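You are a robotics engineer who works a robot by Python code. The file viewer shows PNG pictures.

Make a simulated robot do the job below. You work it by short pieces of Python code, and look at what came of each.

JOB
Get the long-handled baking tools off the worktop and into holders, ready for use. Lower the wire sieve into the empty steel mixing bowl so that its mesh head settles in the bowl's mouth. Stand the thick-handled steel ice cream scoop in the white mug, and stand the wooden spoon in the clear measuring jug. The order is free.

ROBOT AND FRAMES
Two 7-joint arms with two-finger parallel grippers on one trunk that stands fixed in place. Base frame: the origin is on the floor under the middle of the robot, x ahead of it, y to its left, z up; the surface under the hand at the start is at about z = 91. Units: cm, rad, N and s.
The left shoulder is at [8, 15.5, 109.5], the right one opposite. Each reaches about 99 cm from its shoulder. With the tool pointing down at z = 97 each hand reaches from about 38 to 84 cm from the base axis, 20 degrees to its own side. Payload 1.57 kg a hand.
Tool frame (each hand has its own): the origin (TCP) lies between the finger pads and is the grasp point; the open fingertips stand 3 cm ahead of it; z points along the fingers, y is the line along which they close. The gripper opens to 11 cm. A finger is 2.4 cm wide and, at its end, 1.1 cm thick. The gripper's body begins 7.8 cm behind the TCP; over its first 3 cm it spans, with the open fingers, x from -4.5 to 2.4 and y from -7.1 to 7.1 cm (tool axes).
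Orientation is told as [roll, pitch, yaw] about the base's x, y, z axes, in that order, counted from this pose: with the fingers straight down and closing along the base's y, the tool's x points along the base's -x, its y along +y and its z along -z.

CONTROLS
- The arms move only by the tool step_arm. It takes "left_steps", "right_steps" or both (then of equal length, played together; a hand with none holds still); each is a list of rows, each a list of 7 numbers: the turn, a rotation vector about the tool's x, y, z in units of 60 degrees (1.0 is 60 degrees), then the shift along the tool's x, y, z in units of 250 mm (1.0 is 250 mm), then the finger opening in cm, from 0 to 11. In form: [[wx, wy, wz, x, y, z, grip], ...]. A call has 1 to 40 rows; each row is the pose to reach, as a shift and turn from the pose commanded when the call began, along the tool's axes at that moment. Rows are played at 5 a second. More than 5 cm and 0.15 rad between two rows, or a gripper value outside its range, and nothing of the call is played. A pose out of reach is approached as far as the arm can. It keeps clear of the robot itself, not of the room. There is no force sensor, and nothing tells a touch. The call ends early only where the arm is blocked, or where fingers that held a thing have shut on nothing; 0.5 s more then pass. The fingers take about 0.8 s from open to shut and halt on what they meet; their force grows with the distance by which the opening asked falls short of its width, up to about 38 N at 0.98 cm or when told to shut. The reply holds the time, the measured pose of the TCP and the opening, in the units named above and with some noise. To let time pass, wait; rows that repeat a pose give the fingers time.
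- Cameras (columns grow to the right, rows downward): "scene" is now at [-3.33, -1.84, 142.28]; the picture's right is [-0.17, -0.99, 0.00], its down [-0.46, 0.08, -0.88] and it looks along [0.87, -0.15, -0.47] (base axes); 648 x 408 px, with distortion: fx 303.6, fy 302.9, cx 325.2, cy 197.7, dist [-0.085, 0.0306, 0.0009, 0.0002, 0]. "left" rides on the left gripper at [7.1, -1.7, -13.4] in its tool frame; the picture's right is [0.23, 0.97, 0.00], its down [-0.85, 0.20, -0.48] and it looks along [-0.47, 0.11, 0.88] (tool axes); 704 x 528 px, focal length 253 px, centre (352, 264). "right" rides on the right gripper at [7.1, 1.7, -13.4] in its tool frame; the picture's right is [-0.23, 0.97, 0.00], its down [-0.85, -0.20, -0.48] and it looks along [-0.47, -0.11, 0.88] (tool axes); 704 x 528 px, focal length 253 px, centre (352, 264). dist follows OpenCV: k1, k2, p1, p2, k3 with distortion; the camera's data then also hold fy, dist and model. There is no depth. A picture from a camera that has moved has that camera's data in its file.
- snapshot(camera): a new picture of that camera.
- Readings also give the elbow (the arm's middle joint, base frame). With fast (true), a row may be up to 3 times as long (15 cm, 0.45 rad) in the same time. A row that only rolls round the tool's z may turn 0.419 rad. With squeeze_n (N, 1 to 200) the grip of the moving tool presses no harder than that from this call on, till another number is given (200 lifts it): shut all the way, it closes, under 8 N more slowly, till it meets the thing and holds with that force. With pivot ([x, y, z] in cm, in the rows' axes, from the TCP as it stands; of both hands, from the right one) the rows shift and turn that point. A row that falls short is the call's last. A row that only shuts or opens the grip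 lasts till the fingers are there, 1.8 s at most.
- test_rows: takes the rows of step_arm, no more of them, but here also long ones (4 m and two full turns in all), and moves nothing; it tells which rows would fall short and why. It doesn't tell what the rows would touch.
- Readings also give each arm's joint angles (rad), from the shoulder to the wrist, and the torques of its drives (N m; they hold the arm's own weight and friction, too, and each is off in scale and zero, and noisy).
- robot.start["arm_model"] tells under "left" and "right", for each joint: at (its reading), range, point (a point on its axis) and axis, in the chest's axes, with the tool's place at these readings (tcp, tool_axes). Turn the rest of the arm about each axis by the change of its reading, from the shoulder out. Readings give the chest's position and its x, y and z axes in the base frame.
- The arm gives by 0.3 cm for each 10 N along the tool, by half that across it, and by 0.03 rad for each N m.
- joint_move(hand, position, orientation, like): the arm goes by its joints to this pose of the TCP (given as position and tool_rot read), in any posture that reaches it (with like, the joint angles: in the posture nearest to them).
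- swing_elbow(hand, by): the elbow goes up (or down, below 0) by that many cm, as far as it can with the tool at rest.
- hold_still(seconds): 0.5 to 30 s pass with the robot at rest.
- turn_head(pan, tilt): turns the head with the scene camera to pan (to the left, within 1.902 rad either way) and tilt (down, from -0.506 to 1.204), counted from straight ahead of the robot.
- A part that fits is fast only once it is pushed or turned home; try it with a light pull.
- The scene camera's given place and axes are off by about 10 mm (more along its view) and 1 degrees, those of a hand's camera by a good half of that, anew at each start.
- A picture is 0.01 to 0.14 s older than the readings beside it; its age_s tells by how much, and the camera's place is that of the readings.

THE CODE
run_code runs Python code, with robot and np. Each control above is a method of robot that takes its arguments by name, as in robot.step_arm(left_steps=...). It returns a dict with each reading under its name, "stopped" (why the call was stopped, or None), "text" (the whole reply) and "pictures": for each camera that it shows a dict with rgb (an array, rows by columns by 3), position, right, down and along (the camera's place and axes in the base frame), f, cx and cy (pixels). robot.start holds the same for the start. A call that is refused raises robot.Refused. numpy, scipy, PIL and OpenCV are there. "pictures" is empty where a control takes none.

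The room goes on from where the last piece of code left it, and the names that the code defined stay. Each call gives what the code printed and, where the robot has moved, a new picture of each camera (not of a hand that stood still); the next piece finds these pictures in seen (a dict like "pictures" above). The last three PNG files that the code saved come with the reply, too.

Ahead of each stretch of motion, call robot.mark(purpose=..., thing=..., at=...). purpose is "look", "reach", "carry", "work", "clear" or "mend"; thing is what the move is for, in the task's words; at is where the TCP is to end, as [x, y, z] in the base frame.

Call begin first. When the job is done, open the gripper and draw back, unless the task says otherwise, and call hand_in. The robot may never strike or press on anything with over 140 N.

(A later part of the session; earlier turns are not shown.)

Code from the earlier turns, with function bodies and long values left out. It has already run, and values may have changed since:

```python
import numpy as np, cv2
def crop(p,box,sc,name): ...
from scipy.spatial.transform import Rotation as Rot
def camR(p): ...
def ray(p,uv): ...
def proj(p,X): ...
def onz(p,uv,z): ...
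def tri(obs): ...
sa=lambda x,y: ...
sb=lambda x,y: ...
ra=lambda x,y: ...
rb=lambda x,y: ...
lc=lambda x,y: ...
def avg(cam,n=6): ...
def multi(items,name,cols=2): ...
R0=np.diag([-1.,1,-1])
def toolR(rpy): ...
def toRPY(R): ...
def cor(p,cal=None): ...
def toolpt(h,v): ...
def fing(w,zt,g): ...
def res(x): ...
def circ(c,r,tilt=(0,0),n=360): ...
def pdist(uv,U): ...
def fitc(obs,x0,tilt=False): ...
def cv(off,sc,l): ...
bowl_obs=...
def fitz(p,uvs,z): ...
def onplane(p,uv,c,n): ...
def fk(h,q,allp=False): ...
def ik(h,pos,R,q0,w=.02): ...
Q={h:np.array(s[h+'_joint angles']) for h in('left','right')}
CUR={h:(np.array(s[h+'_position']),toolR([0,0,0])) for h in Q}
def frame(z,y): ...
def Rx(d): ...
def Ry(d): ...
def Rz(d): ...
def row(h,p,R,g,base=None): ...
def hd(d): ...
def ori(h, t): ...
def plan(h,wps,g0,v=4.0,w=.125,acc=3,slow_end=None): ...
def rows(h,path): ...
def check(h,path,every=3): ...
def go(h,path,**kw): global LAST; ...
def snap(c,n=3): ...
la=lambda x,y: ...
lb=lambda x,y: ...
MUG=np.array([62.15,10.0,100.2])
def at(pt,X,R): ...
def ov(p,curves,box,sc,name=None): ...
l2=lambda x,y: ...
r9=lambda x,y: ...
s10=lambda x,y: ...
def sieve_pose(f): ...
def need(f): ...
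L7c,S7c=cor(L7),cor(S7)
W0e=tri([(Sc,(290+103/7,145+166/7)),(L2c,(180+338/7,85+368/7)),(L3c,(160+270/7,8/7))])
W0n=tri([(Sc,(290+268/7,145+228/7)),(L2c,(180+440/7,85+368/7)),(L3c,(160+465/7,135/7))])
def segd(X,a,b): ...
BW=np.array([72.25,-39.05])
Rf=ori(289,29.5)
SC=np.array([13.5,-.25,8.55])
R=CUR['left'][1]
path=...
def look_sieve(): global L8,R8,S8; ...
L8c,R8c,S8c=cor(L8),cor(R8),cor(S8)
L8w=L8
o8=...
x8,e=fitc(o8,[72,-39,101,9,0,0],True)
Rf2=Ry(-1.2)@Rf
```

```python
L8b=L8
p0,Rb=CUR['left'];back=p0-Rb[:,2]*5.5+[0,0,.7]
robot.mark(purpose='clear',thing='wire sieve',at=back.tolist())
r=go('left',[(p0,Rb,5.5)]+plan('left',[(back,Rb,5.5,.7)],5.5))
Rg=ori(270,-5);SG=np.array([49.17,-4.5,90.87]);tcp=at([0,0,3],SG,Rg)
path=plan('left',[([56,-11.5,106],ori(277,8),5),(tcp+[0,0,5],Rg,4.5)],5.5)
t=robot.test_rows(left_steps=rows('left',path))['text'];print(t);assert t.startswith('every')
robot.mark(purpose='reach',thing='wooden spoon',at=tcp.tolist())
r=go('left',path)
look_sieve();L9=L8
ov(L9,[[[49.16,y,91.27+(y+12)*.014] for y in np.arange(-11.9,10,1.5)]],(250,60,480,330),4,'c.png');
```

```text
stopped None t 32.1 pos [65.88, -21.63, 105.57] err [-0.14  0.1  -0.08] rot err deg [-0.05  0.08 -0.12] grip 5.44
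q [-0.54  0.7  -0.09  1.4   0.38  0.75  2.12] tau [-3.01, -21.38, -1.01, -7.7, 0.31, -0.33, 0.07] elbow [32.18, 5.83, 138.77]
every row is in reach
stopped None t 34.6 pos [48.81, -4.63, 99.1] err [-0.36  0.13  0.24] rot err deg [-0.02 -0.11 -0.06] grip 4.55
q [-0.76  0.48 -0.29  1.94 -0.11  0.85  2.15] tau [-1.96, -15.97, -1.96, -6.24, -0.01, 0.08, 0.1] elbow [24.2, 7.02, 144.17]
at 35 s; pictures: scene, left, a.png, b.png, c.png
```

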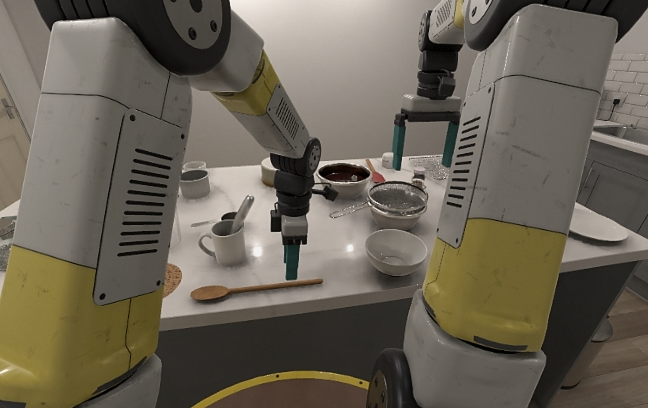

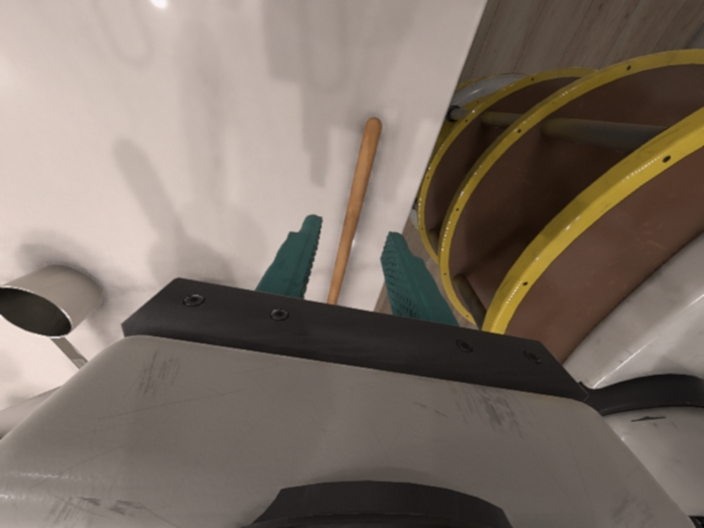

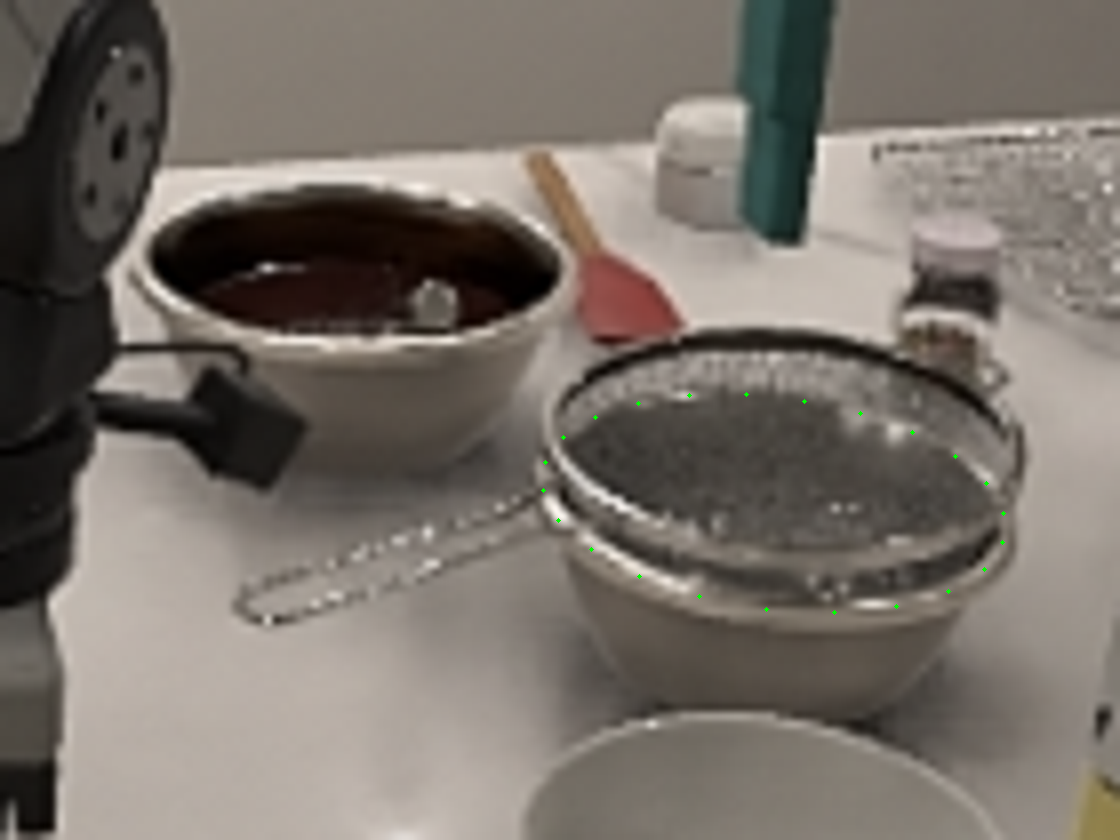

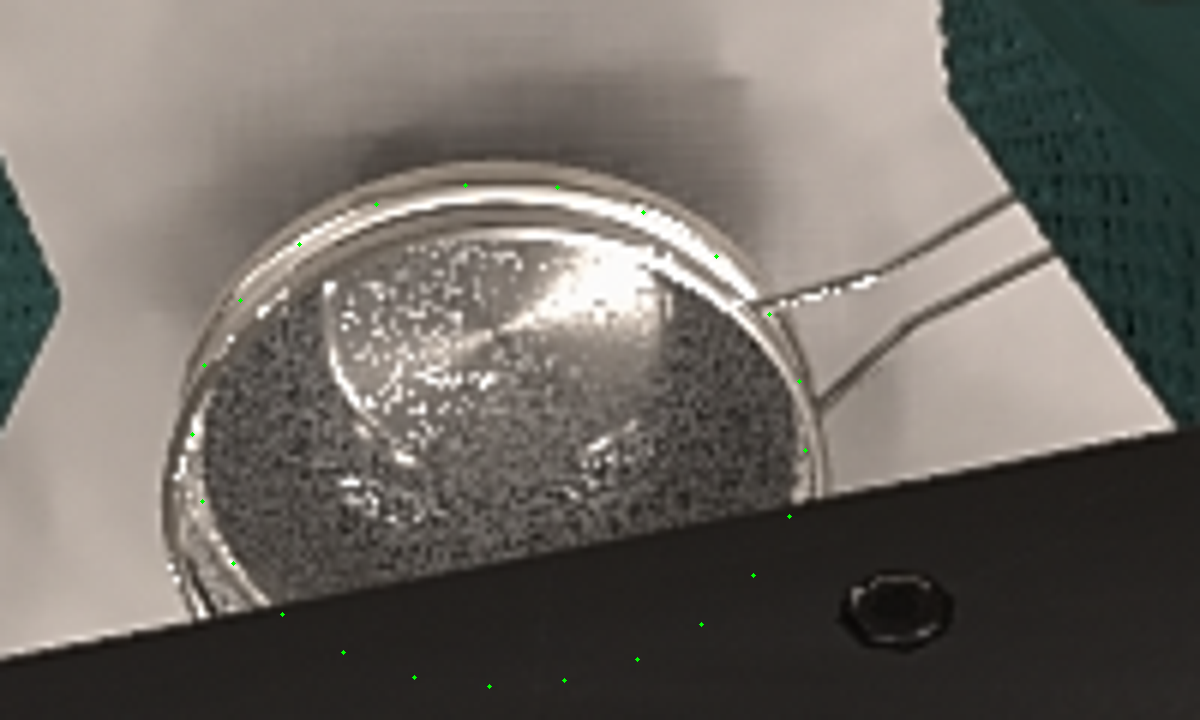

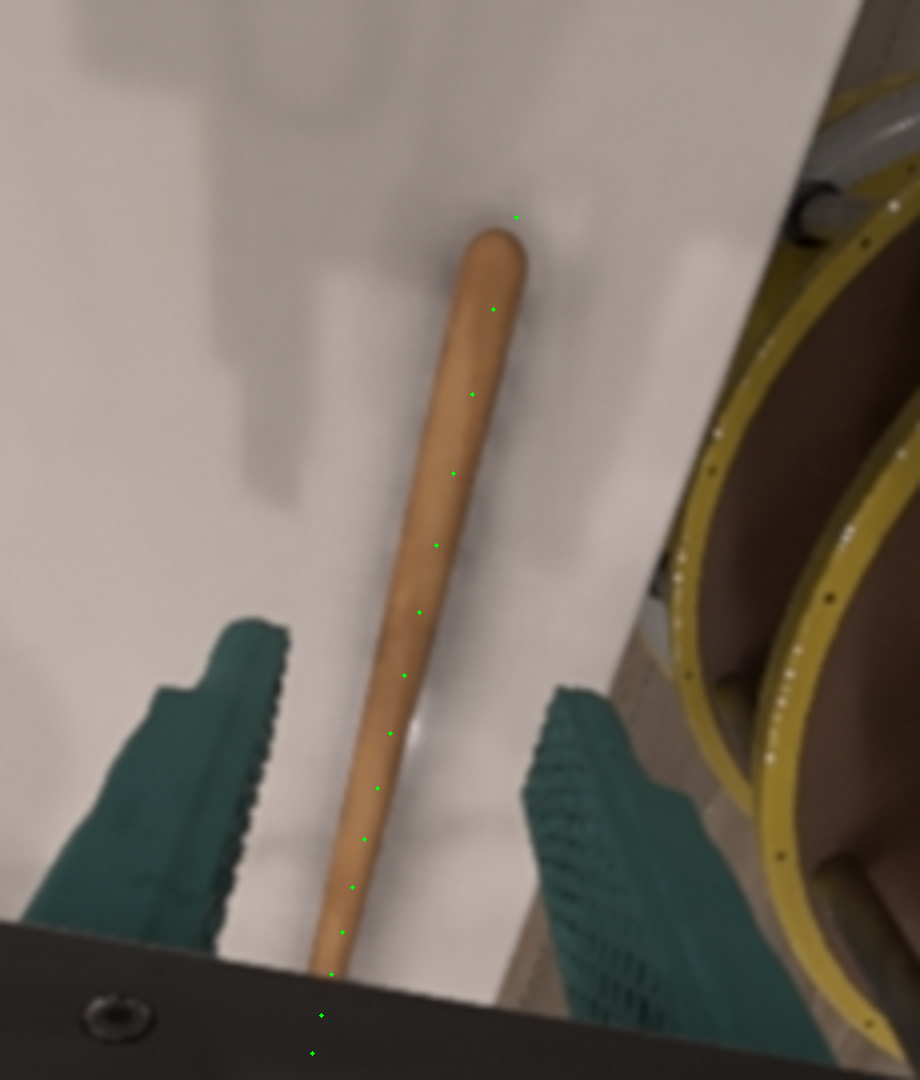

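```python
SG=np.array([49.5,-4.6,90.85]);tcp=at([0,0,3],SG,Rg)
robot.mark(purpose='reach',thing='wooden spoon',at=tcp.tolist())
r=go('left',plan('left',[(tcp,Rg,3.2,.45)],4.5))
L10,R10,S10=snap('left'),snap('right'),snap('scene')
crop(L10,(280,110,440,320),4,'a.png');crop(R10,(480,30,640,130),7,'b.png');crop(S10,(255,255,335,305),12,'c.png')
```

```text
stopped None t 35.9 pos [49.36, -4.96, 94.05] err [-0.14 -0.1   0.21] rot err deg [0.16 0.06 0.02] grip 3.34
q [-0.74  0.57 -0.28  1.97 -0.1   0.74  2.14] tau [-2.45, -15.21, -2.26, -4.29, 0.09, -0.27, 0.09] elbow [26.74, 4.74, 142.44]
at 36 s; pictures: scene, left, a.png, b.png, c.png
```

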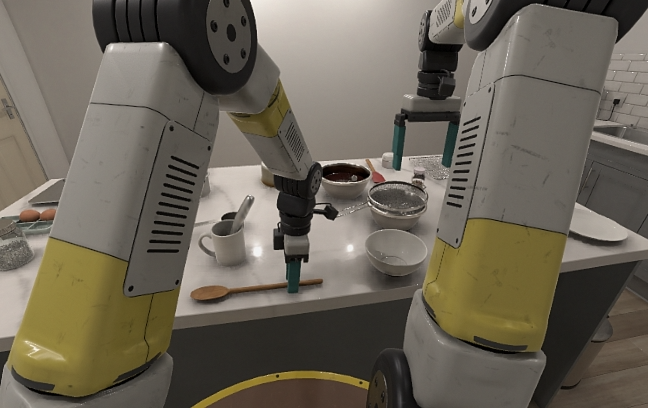

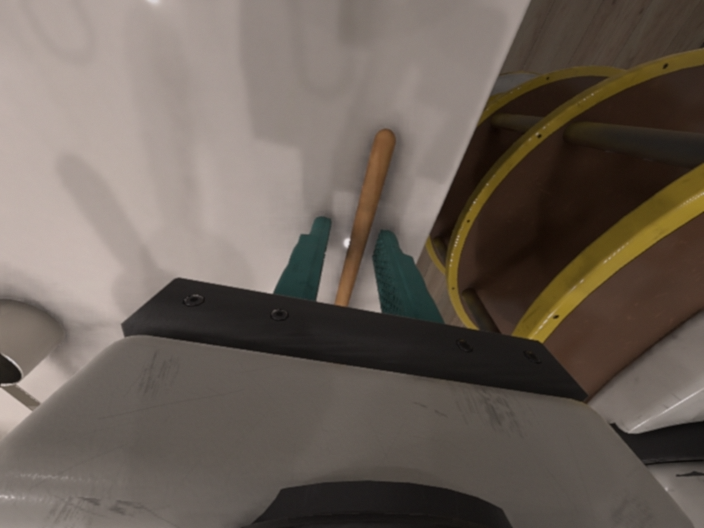

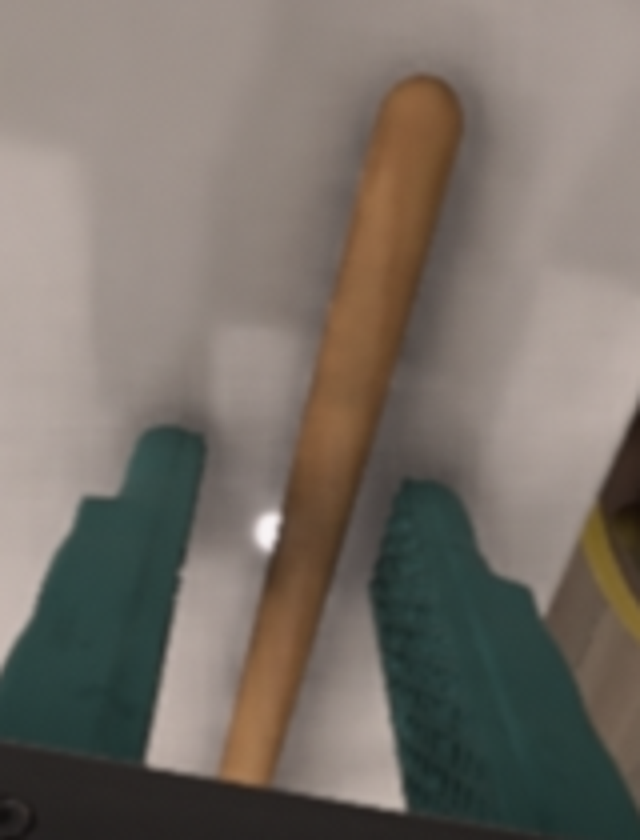

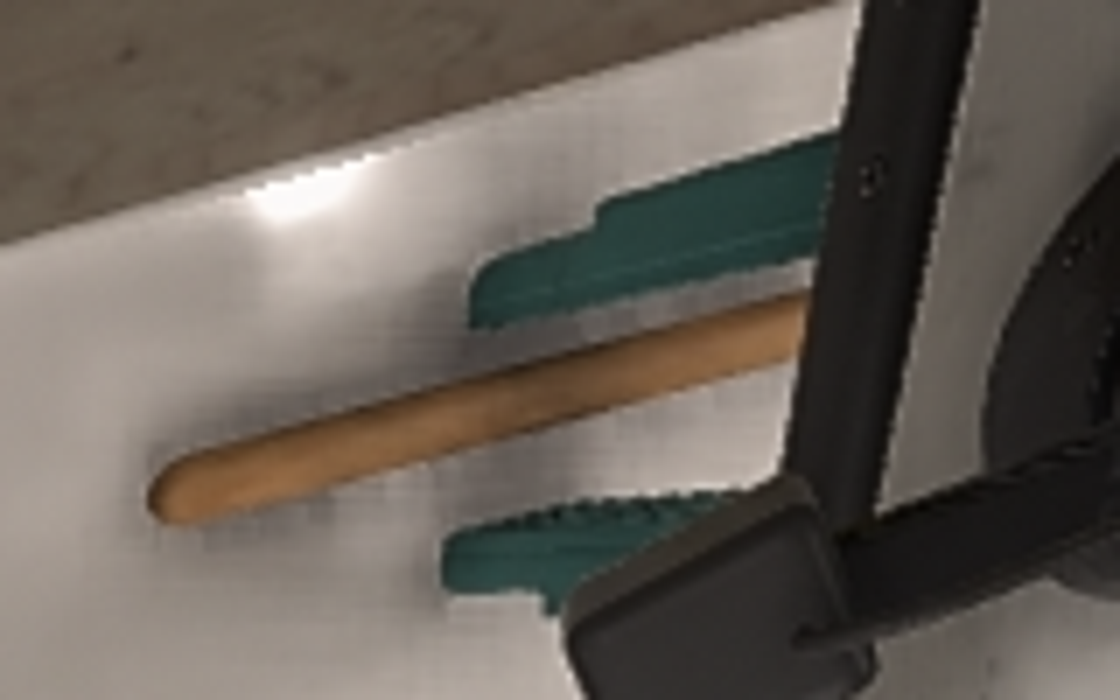

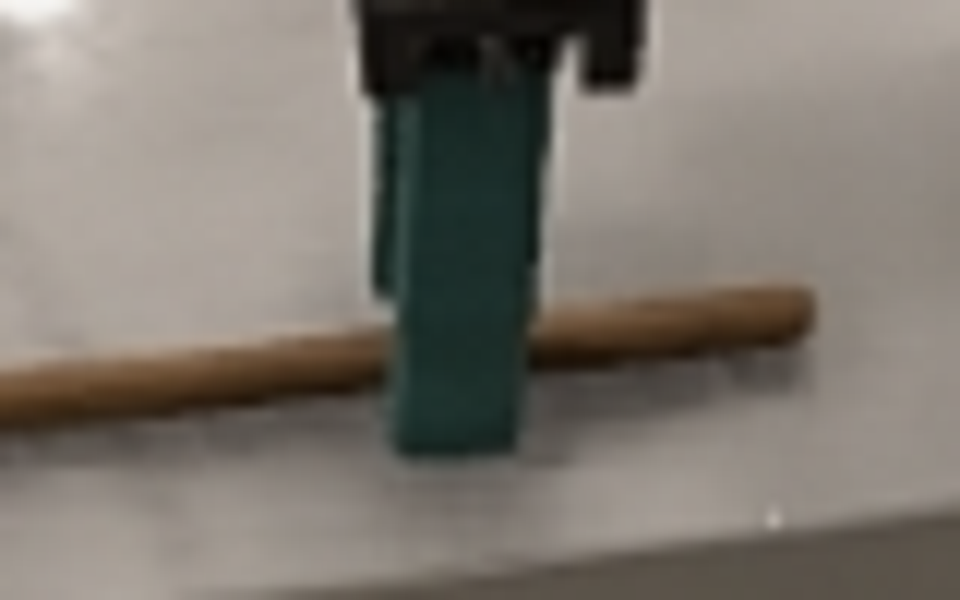

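```python
p0,Rb=CUR['left']
r=go('left',[(p0,Rb,0)])
pm=np.array(r['left_position'])
TIP=Rb.T@(np.array([pm[0],18.05,91.65])-pm);SEND=Rb.T@(np.array([pm[0],-11.85,91.3])-pm);print(TIP,SEND)
JUG=np.array([72.0,30.1,105.2])
HJ=325
Ra=ori(HJ,70)
Rmid=ori(297,38)
path=plan('left',[(p0+[0,.7,9],ori(272,3),0),(at(TIP,[57,26,106.5],Rmid),Rmid,0),(at(TIP,JUG+[0,0,3.5]-hd(HJ)*.8,Ra),Ra,0)],0,w=.11)
check('left',path)
def cyl(X,c,rad,top):
    dr=np.linalg.norm(X[:,:2]-c[:2],axis=1)-rad;dz=X[:,2]-top
    return np.where((dr>0)&(dz>0),np.hypot(dr,dz),np.maximum(dr,dz)).min()
for p,R,g in path:
    X=p+np.linspace(TIP,SEND,30)@R.T
    print(p,X[0],'mug %.1f jug %.1f scoop %.1f'%(cyl(X,MUG,7,100.3),cyl(X,JUG,6.8,105.3),cyl(X,np.array([63.8,4]),2,108.5)))
```

```text
stopped None t 36.7 pos [49.41, -4.87, 94.18] err [-0.09 -0.01  0.34] rot err deg [ 0.16 -0.06  0.01] grip 1.11
q [-0.74  0.57 -0.28  1.96 -0.1   0.74  2.14] tau [-2.26, -14.75, -2.04, -2.93, 0.11, 0.11, 0.13] elbow [26.89, 4.88, 142.89]
[-22.61   0.     4.52] [ 7.2  -0.    2.26]
20 every row is in reach
0 [49.5  -4.85 94.66] q [-0.73  0.57 -0.28  1.96 -0.09  0.75  2.13] e0.0 elb [ 27.   5. 143.] wr [ 49.  -7. 119.]
3 [ 49.56  -3.95 104.  ] q [-0.66  0.36 -0.25  1.93  0.01  0.89  2.03] e0.0 elb [ 22.  11. 146.] wr [ 49.  -2. 128.]
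6 [ 53.81   1.15 113.54] q [-0.49  0.23 -0.28  1.79  0.21  1.04  1.86] e0.0 elb [ 20.  16. 147.] wr [ 52.   8. 137.]
9 [ 60.16   8.14 120.56] q [-0.29  0.25 -0.33  1.58  0.45  1.17  1.74] e0.0 elb [ 21.  19. 147.] wr [ 56.  19. 142.]
12 [ 66.1   15.75 126.08] q [-0.09  0.31 -0.36  1.4   0.73  1.25  1.68] e0.0 elb [ 23.  21. 145.] wr [ 57.  30. 144.]
15 [ 70.75  22.76 129.84] q [ 0.06  0.34 -0.37  1.35  1.01  1.18  1.62] e0.0 elb [ 24.  24. 144.] wr [ 56.  38. 143.]
18 [ 73.94  28.09 131.42] q [ 0.16  0.36 -0.36  1.38  1.25  1.07  1.51] e0.0 elb [ 25.  25. 144.] wr [ 56.  41. 140.]
19 [ 74.2   28.56 131.49] q [ 0.16  0.36 -0.36  1.38  1.28  1.06  1.5 ] e0.0 elb [ 25.  25. 144.] wr [ 55.  42. 140.]
[49.5  -4.85 94.66] [49.47 18.04 91.87] mug 5.7 jug 18.8 scoop 12.3
[49.5  -4.78 96.75] [49.35 18.02 93.3 ] mug 5.7 jug 18.9 scoop 12.4
[ 49.5   -4.5  100.12] [49.06 18.09 95.52] mug 5.9 jug 19.1 scoop 12.5
[ 49.56  -3.95 104.  ] [48.6  18.24 97.78] mug 6.2 jug 19.4 scoop 12.6
[ 50.44  -2.68 107.6 ] [48.69 18.9  99.65] mug 5.9 jug 19.1 scoop 11.9
[ 51.96  -0.9  110.75] [ 49.32  19.91 101.19] mug 6.0 jug 18.1 scoop 10.3
[ 53.81   1.15 113.54] [ 50.27  21.06 102.47] mug 6.6 jug 16.7 scoop 8.4
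[ 55.84   3.36 116.07] [ 51.44  22.23 103.57] mug 7.5 jug 15.2 scoop 7.3
[ 57.98   5.7  118.4 ] [ 52.78  23.37 104.52] mug 8.5 jug 13.6 scoop 7.6
[ 60.16   8.14 120.56] [ 54.25  24.44 105.36] mug 9.5 jug 11.8 scoop 9.1
[ 62.33  10.7  122.6 ] [ 55.83  25.41 106.08] mug 10.6 jug 10.0 scoop 11.2
[ 64.32  13.28 124.45] [ 57.42  26.18 106.63] mug 11.4 jug 8.4 scoop 13.6
[ 66.1   15.75 126.08] [ 59.11  26.82 107.1 ] mug 12.1 jug 6.7 scoop 15.8
[ 67.75  18.15 127.54] [ 60.99  27.43 107.54] mug 12.7 jug 5.1 scoop 17.9
[ 69.3   20.48 128.8 ] [ 63.03  28.04 107.93] mug 13.4 jug 3.6 scoop 19.8
[ 70.75  22.76 129.84] [ 65.2   28.67 108.26] mug 14.3 jug 3.0 scoop 21.5
[ 72.13  25.   130.67] [ 67.49  29.34 108.5 ] mug 15.4 jug 3.2 scoop 23.0
[ 73.26  26.91 131.19] [ 69.53  29.97 108.64] mug 16.5 jug 3.3 scoop 24.4
[ 73.94  28.09 131.42] [ 70.83  30.39 108.69] mug 17.3 jug 3.4 scoop 25.2
[ 74.2   28.56 131.49] [ 71.34  30.56 108.7 ] mug 17.6 jug 3.4 scoop 25.5
at 37 s; pictures: scene, left
```

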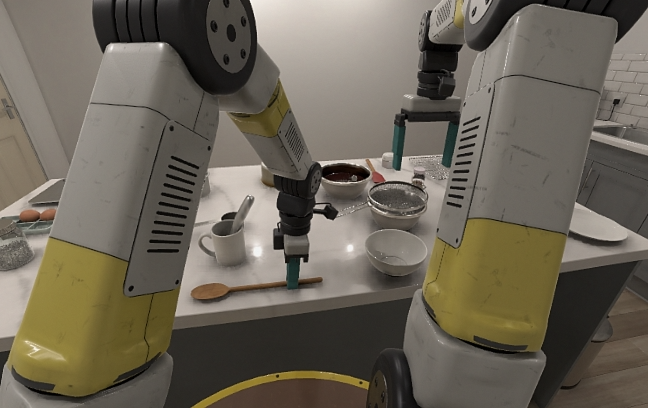

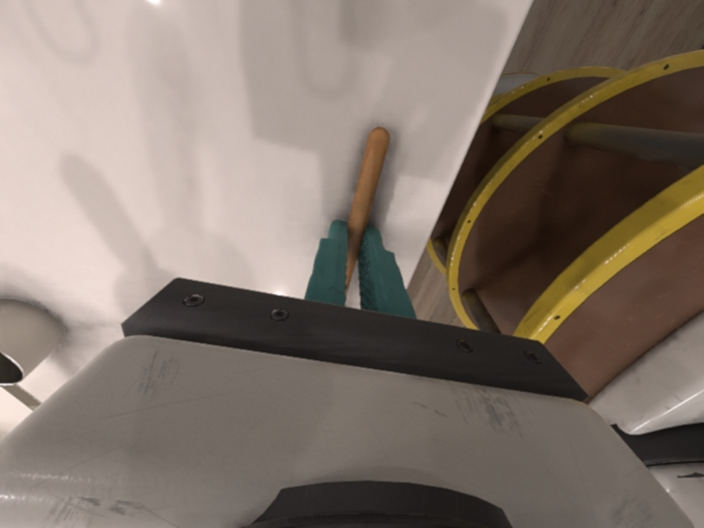

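```python
Rend=ori(HJ,56)
robot.mark(purpose='carry',thing='wooden spoon',at=at(TIP,np.r_[JUG[:2],91.5]-hd(HJ)*3.2,Rend).tolist())
r=go('left',path)
L11,S11=snap('left'),snap('scene')
p,R=CUR['left']
JC=[circ(JUG,5.79,n=24),circ([71.9,30.05,90.9],4.75,n=24)]
ov(S11,JC+[[p+R@TIP,p+R@SEND]],(40,20,240,270),5,'a.png');
```

```text
stopped None t 41.6 pos [74.11, 28.63, 131.53] err [-0.09  0.07  0.04] rot err deg [0.24 0.3  0.13] grip 1.1
q [ 0.17  0.35 -0.34  1.39  1.26  1.05  1.51] tau [-2.64, -17.68, -1.14, -8.46, 1.13, -0.09, 0.12] elbow [24.3, 25.38, 143.92]
at 42 s; pictures: scene, left, a.png
```

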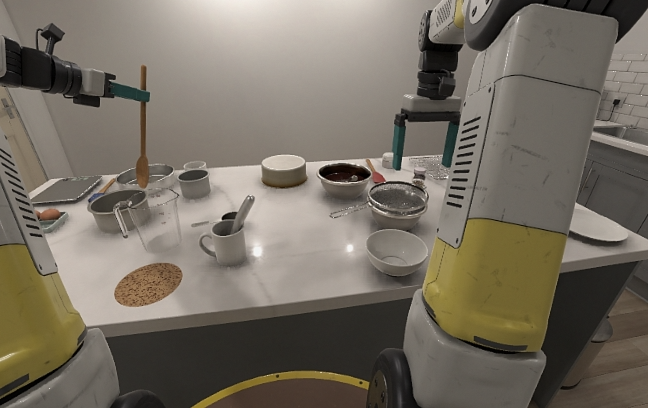

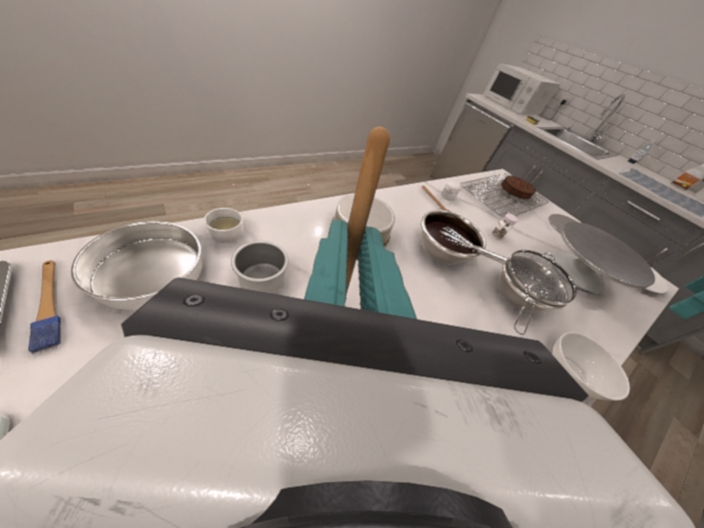

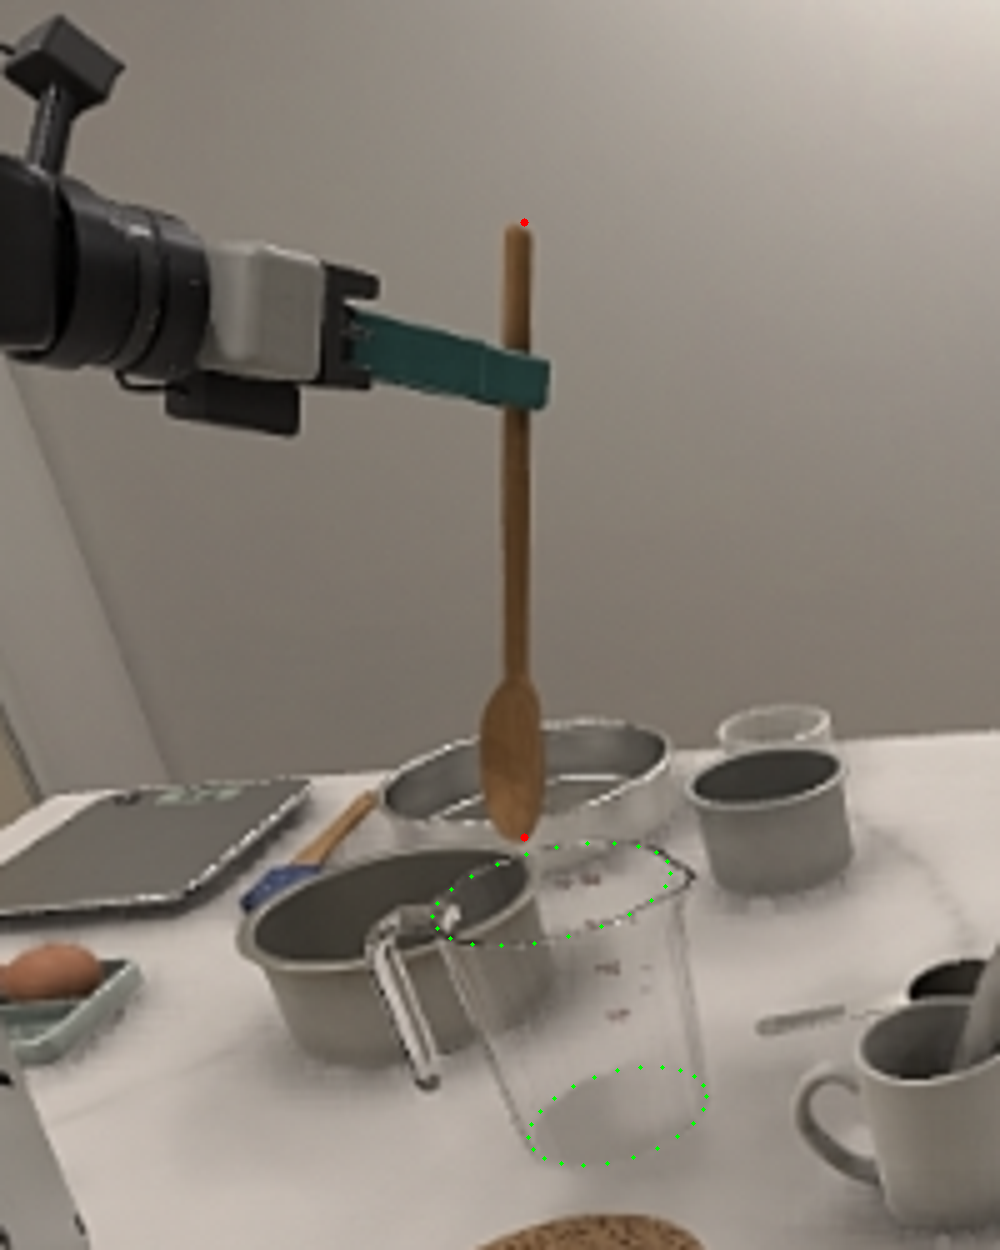

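```python
TIP=TIP+np.array([-.1,0,-.3])
Rend=ori(333,56);Rm_=ori(329,65)
path=plan('left',[(at(TIP,np.r_[JUG[:2],99.5]-hd(329)*2.2,Rm_),Rm_,0,.65),(at(TIP,np.r_[JUG[:2],91.65]-hd(333)*3.3,Rend),Rend,0,.4)],0)
for p,R,g in path:
    X=p+np.linspace(TIP,SEND,300)@R.T;i=abs(X[:,2]-105.2).argmin();print(p,X[0],'r at rim %.1f'%np.linalg.norm(X[i,:2]-JUG[:2]))
    assert np.linalg.norm(X[i,:2]-JUG[:2])<4.7
t=robot.test_rows(left_steps=rows('left',path))['text'];assert t.startswith('every')
robot.mark(purpose='carry',thing='wooden spoon',at=path[-1][0].tolist())
r=go('left',path)
L12,S12=snap('left'),snap('scene')
p,R=CUR['left']
ov(S12,JC+[[p+R@TIP,p+R@SEND]],(60,100,240,270),6,'a.png');
```

```text
[ 74.25  28.54 130.76] [ 71.02  30.78 108.  ] r at rim 1.2
[ 74.38  28.5  128.8 ] [ 70.83  30.88 106.1 ] r at rim 1.4
[ 74.58  28.43 126.3 ] [ 70.59  31.01 103.69] r at rim 1.2
[ 74.81  28.35 123.89] [ 70.34  31.13 101.4 ] r at rim 0.6
[ 75.09  28.25 121.69] [70.09 31.24 99.34] r at rim 0.1
[ 75.4   28.13 119.71] [69.85 31.34 97.51] r at rim 0.8
[ 75.73  28.01 117.93] [69.65 31.42 95.91] r at rim 1.5
[ 76.08  27.88 116.36] [69.47 31.48 94.52] r at rim 2.3
[ 76.48  27.72 114.88] [69.31 31.54 93.25] r at rim 3.1
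[ 76.98  27.53 113.45] [69.14 31.58 92.11] r at rim 4.1
[ 77.26  27.42 112.84] [69.06 31.6  91.65] r at rim 4.6
stopped None t 44.2 pos [77.12, 27.5, 112.93] err [-0.14  0.08  0.09] rot err deg [0.04 0.01 0.49] grip 1.1
q [ 0.1   0.49 -0.34  1.58  1.27  0.72  1.39] tau [-2.88, -20.39, -1.37, -7.75, 0.88, 0.08, 0.01] elbow [29.37, 24.3, 141.52]
at 44 s; pictures: scene, left, a.png
```

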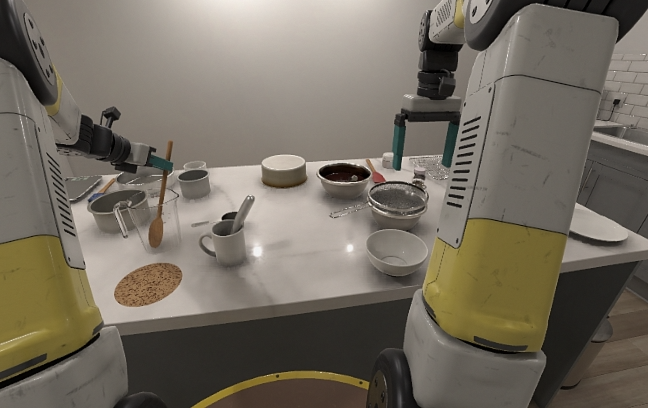

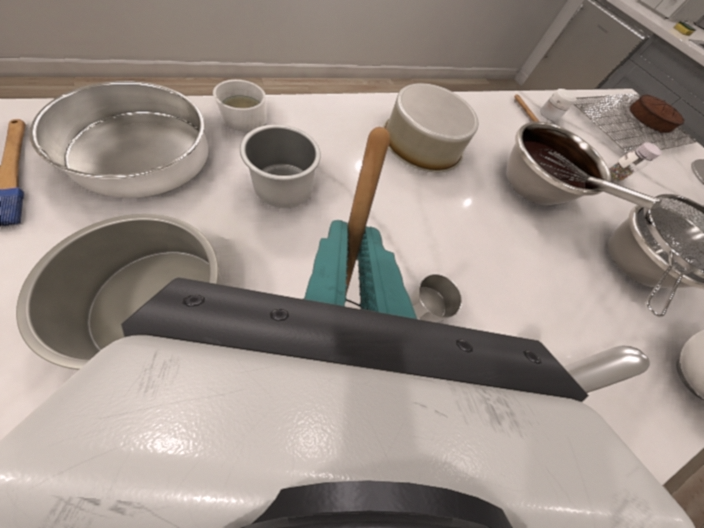

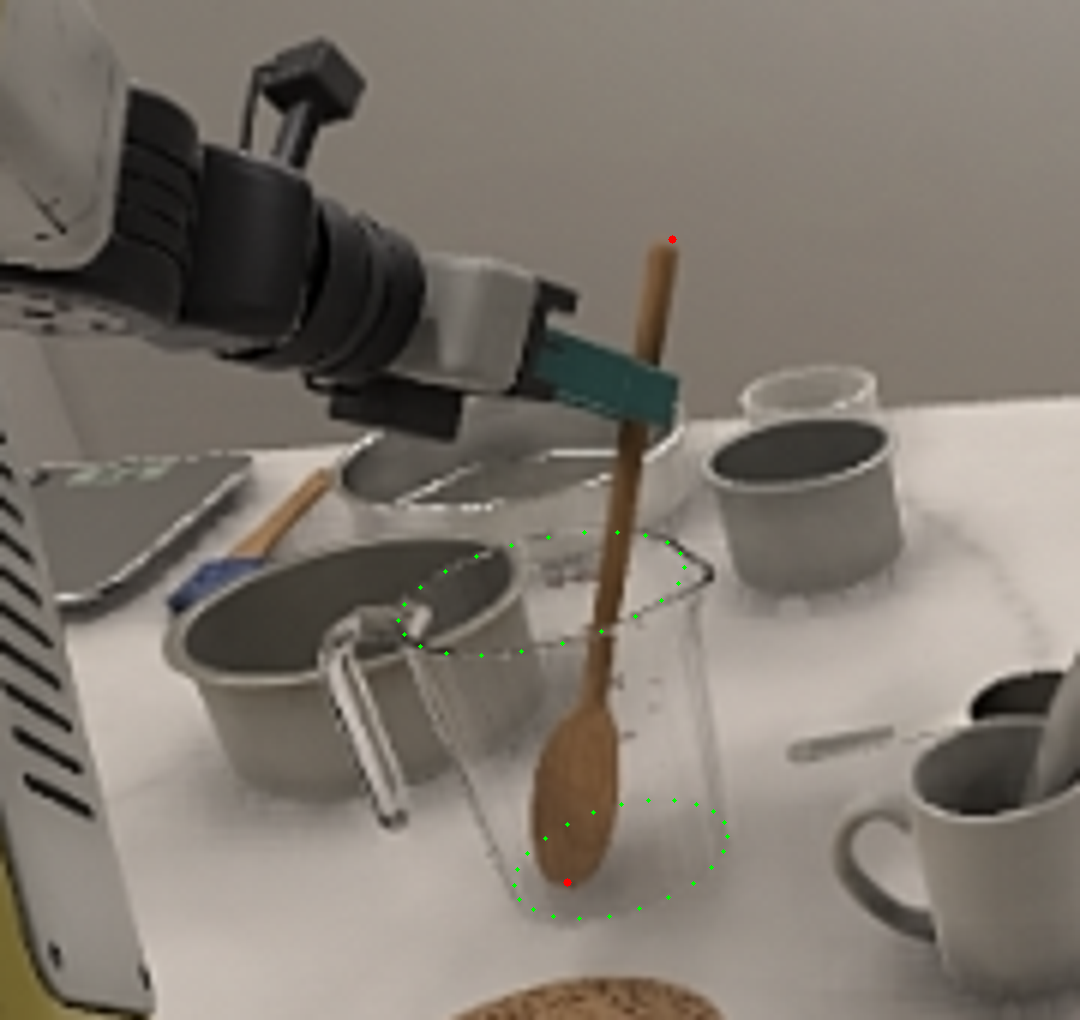

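```python
p0,Rb=CUR['left'];back=p0-Rb[:,2]*14+[0,0,1.5]
robot.mark(purpose='clear',thing='wooden spoon',at=back.tolist())
r=go('left',[(p0,Rb,4.5)]+plan('left',[(p0-Rb[:,2]*4,Rb,7,.6),(back,Rb,11)],4.5))
L13,S13=snap('left'),snap('scene')
ov(S13,JC,(60,100,240,270),5,'a.png')
crop(L13,(420,110,600,250),6,'b.png')
multi([(L8w,(0,0,220,130),5),(L12,(500,110,680,220),6)],'c.png',1)
```

```text
stopped None t 46.8 pos [66.77, 32.86, 122.15] err [-0.15  0.17 -0.02] rot err deg [ 0.21 -0.02  0.21] grip 10.79
q [ 0.14  0.22 -0.42  1.69  1.07  0.89  1.5 ] tau [-2.02, -14.04, -1.32, -8.12, 0.8, 0.12, 0.07] elbow [19.81, 24.56, 145.96]
at 47 s; pictures: scene, left, a.png, b.png, c.png
```

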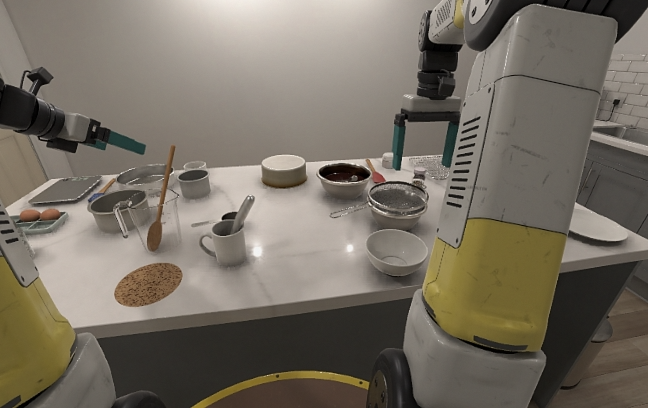

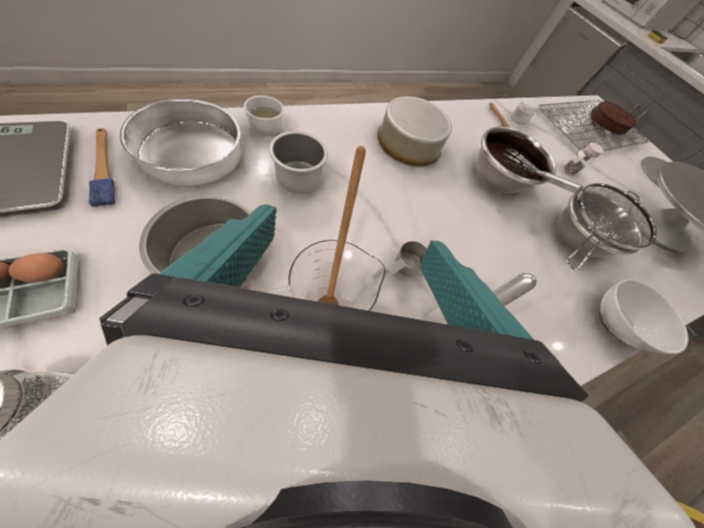

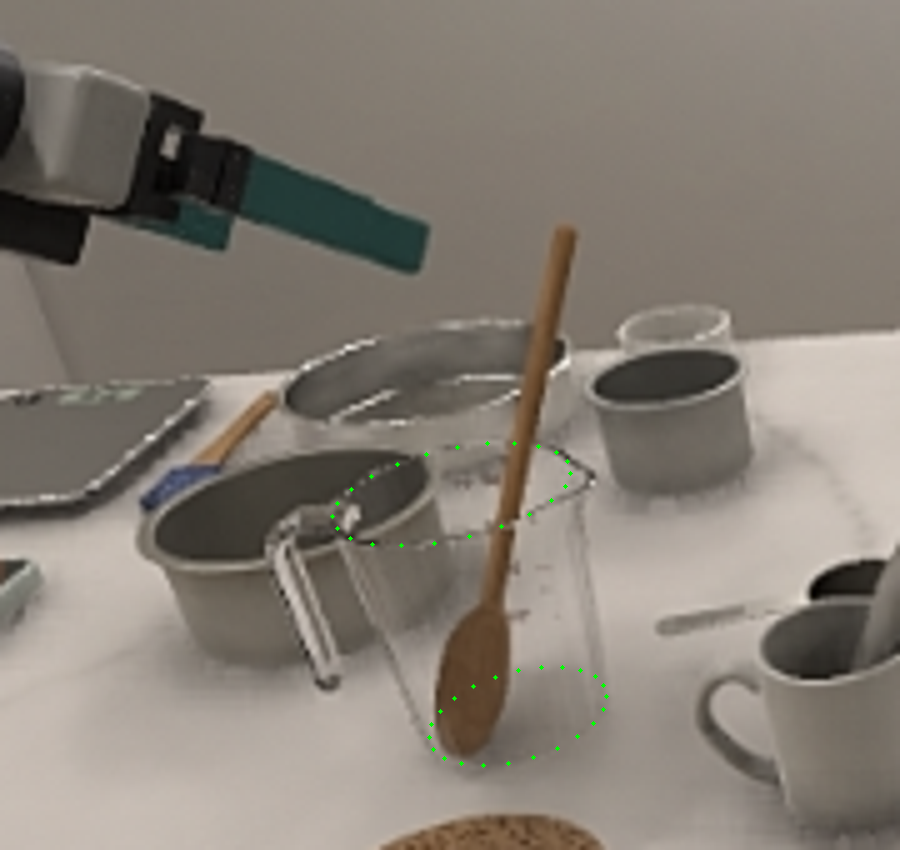

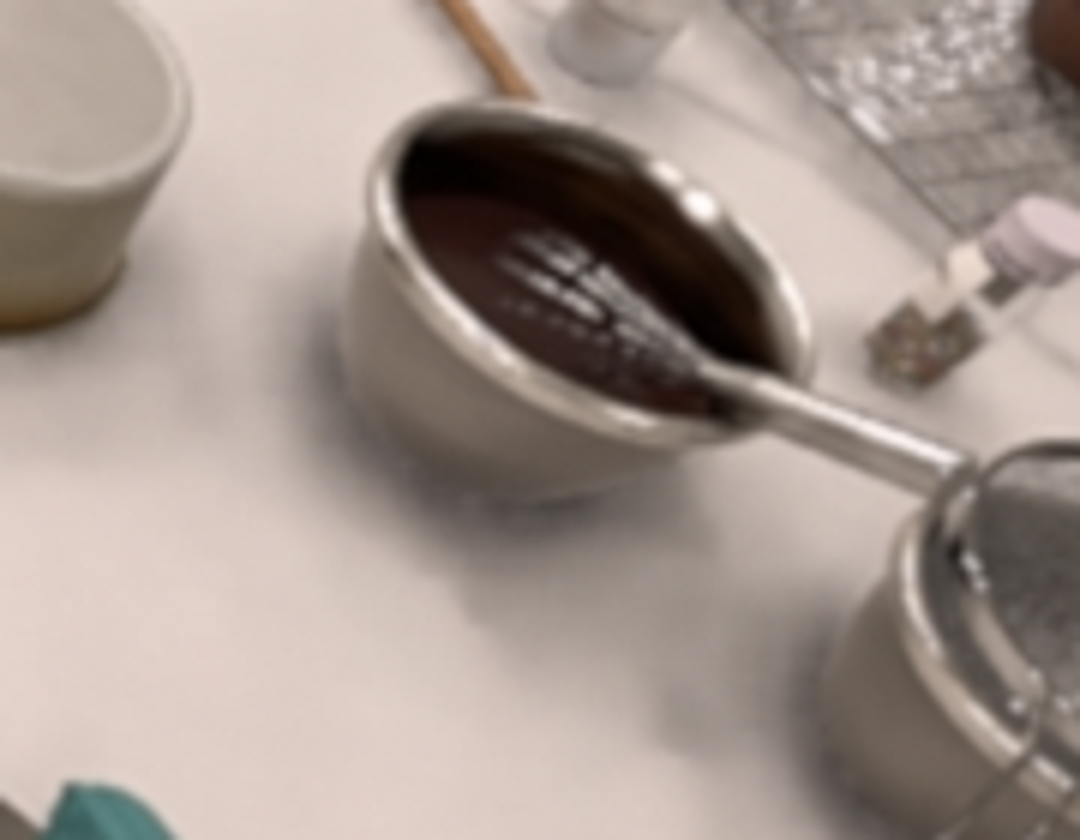

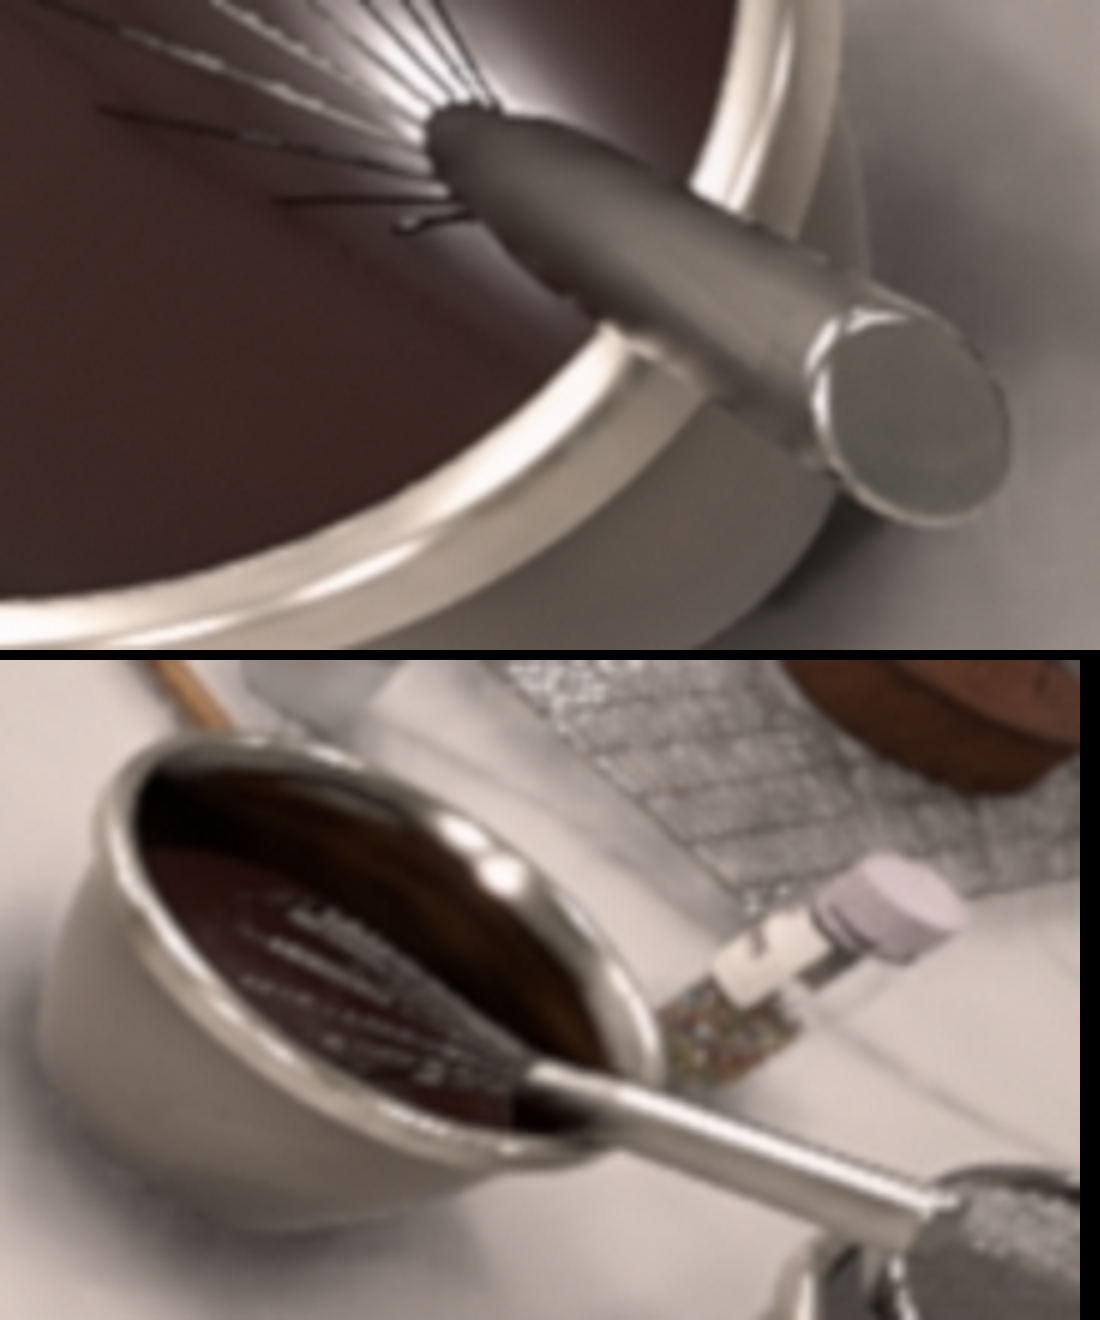

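```python
Wn=tri([(cor(L8w),(468/5,150/5)),(cor(L12),(500+530/6,110+(1092-660)/6)),(cor(L13),(420+703/6,110+378/6))]);print(Wn)
We=tri([(cor(L8w),(912/5,418/5)),(cor(S13),(300+435/8,140+302/8)),(cor(L13),(420+955/6,110+483/6))]);print(We)
Wn,We=Wn[0],We[0];On,Oe=W0n[0],W0e[0]
a1=(Wn-We);a0=On-Oe;print(np.linalg.norm(a1),np.linalg.norm(a0));a1/=np.linalg.norm(a1);a0/=np.linalg.norm(a0)
h1,h0=[np.degrees(np.arctan2(a[1],a[0])) for a in(a1,a0)];print(h1,h0,np.degrees(np.arcsin([a1[2],a0[2]])))
DH=h0-h1;M=Rz(DH)[:2,:2];POLE=np.r_[np.linalg.solve(np.eye(2)-M,Oe[:2]-M@We[:2]),0];print(DH,POLE)
print('head',We+a1*23,Oe+a0*23)
def swing(p,R,f,dz=0): return POLE+Rz(DH*f)@(p-POLE)+[0,0,dz],Rz(DH*f)@R
G=We+a1*2.8
for hz,t in ((h1,40),(h1+15,35),(h1+25,35),(h1+15,40),(h1+35,33)):
    z=hd(hz)*np.sin(np.radians(t))-np.array([0,0,np.cos(np.radians(t))]);y=np.cross(a1,z)
    R=frame(z,y);p=at([0,0,1.5],G,R)
    q,e=ik('right',p,R,Q['right'],.1);q2,e2=ik('right',*swing(p,R,1),q,.1)
    print(round(hz),t,R[:,1],q,round(e,2),q2,round(e2,2),fk('right',q2,True)[2][[3,5]].round().tolist())
```

```text
(array([ 88.33, -28.51,  99.07]), [array([4.4, 4.7]), array([ 0.2, -1.4]), array([0.3, 0. ])])
(array([ 78.57, -27.01, 103.94]), [array([1.6, 1.9]), array([0., 0.]), array([ 0.1, -0.5])])
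11.016151675385492 11.251980017144456
-8.705036329190628 -64.43053977458477 [-26.24 -29.39]
-55.725503445394146 [ 96.93 -29.5    0.  ]
head [ 98.96 -30.14  93.77] [ 97.29 -31.    92.67]
-9 40 [0.15 0.99 0.  ] [-0.01  0.62 -0.21  1.53 -0.1   0.28  0.07] 0.0 [-0.27  1.35 -0.48  0.21 -0.37  1.4   1.32] 2.11 [[46.0, -8.0, 116.0], [80.0, -1.0, 122.0]]
6 35 [0.27 0.93 0.26] [ 0.18  0.65 -0.01  1.41  0.09  0.48  0.06] 0.0 [-0.26  1.27 -0.48  0.31 -0.22  1.27  1.51] 0.01 [[46.0, -9.0, 119.0], [80.0, -4.0, 124.0]]
16 35 [0.33 0.86 0.39] [0.26 0.67 0.06 1.36 0.21 0.56 0.04] 0.0 [-0.36  1.13 -0.62  0.69 -0.06  0.99  1.6 ] 0.0 [[43.0, -7.0, 125.0], [78.0, -6.0, 124.0]]
6 40 [0.3  0.89 0.34] [0.22 0.62 0.03 1.5  0.17 0.34 0.04] 0.0 [-0.37  1.2  -0.65  0.58 -0.17  1.09  1.65] 0.0 [[44.0, -6.0, 122.0], [79.0, -3.0, 122.0]]
26 33 [0.35 0.83 0.44] [0.3  0.72 0.08 1.24 0.26 0.73 0.04] 0.0 [-0.35  1.07 -0.61  0.79  0.05  0.89  1.55] 0.0 [[43.0, -8.0, 127.0], [77.0, -8.0, 124.0]]
at 47 s; pictures: none, as the robot has not moved
```

```python
hz,t=h1+25,35
z=hd(hz)*np.sin(np.radians(t))-np.array([0,0,np.cos(np.radians(t))]);Rw=frame(z,np.cross(a1,z));G=We+a1*3.0;pw=at([0,0,1.3],G,Rw)
pre=pw-z*5.5
path=plan('right',[(np.array([67,-32,114.5]),Rot.from_rotvec(.7*Rot.from_matrix(Rw@R0).as_rotvec()).as_matrix()@R0,7),(pre,Rw,5.5)],11)
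full=path+[(pw,Rw,5)]+[(*swing(pw,Rw,f,.5),2) for f in (.25,.5,.75,1)]
tx=robot.test_rows(right_steps=rows('right',full))['text'];print(tx);assert tx.startswith('every')
robot.mark(purpose='mend',thing='whisk in the chocolate bowl',at=pw.tolist())
r=go('right',path)
L14,R14,S14=snap('left'),snap('right'),snap('scene')
ov(R14,[np.linspace(We,Wn,8),[G]],(220,120,500,340),4,'a.png')
ov(L14,[np.linspace(We,Wn,8),np.linspace(Oe,On,8)],(420,90,704,280),4,'b.png');
```

```text
every row is in reach
stopped None t 49.9 pos [77.06, -28.53, 108.35] err [-0.42 -0.01  0.17] rot err deg [-0.18 -0.03  0.03] grip 5.68
q [ 0.26  0.54  0.02  1.44  0.26  0.61 -0.  ] tau [-4.44, -22.32, 0.7, -8.06, 0.1, -0.42, -0.1] elbow [30.62, -26.04, 139.64]
at 50 s; pictures: scene, right, a.png, b.png
```

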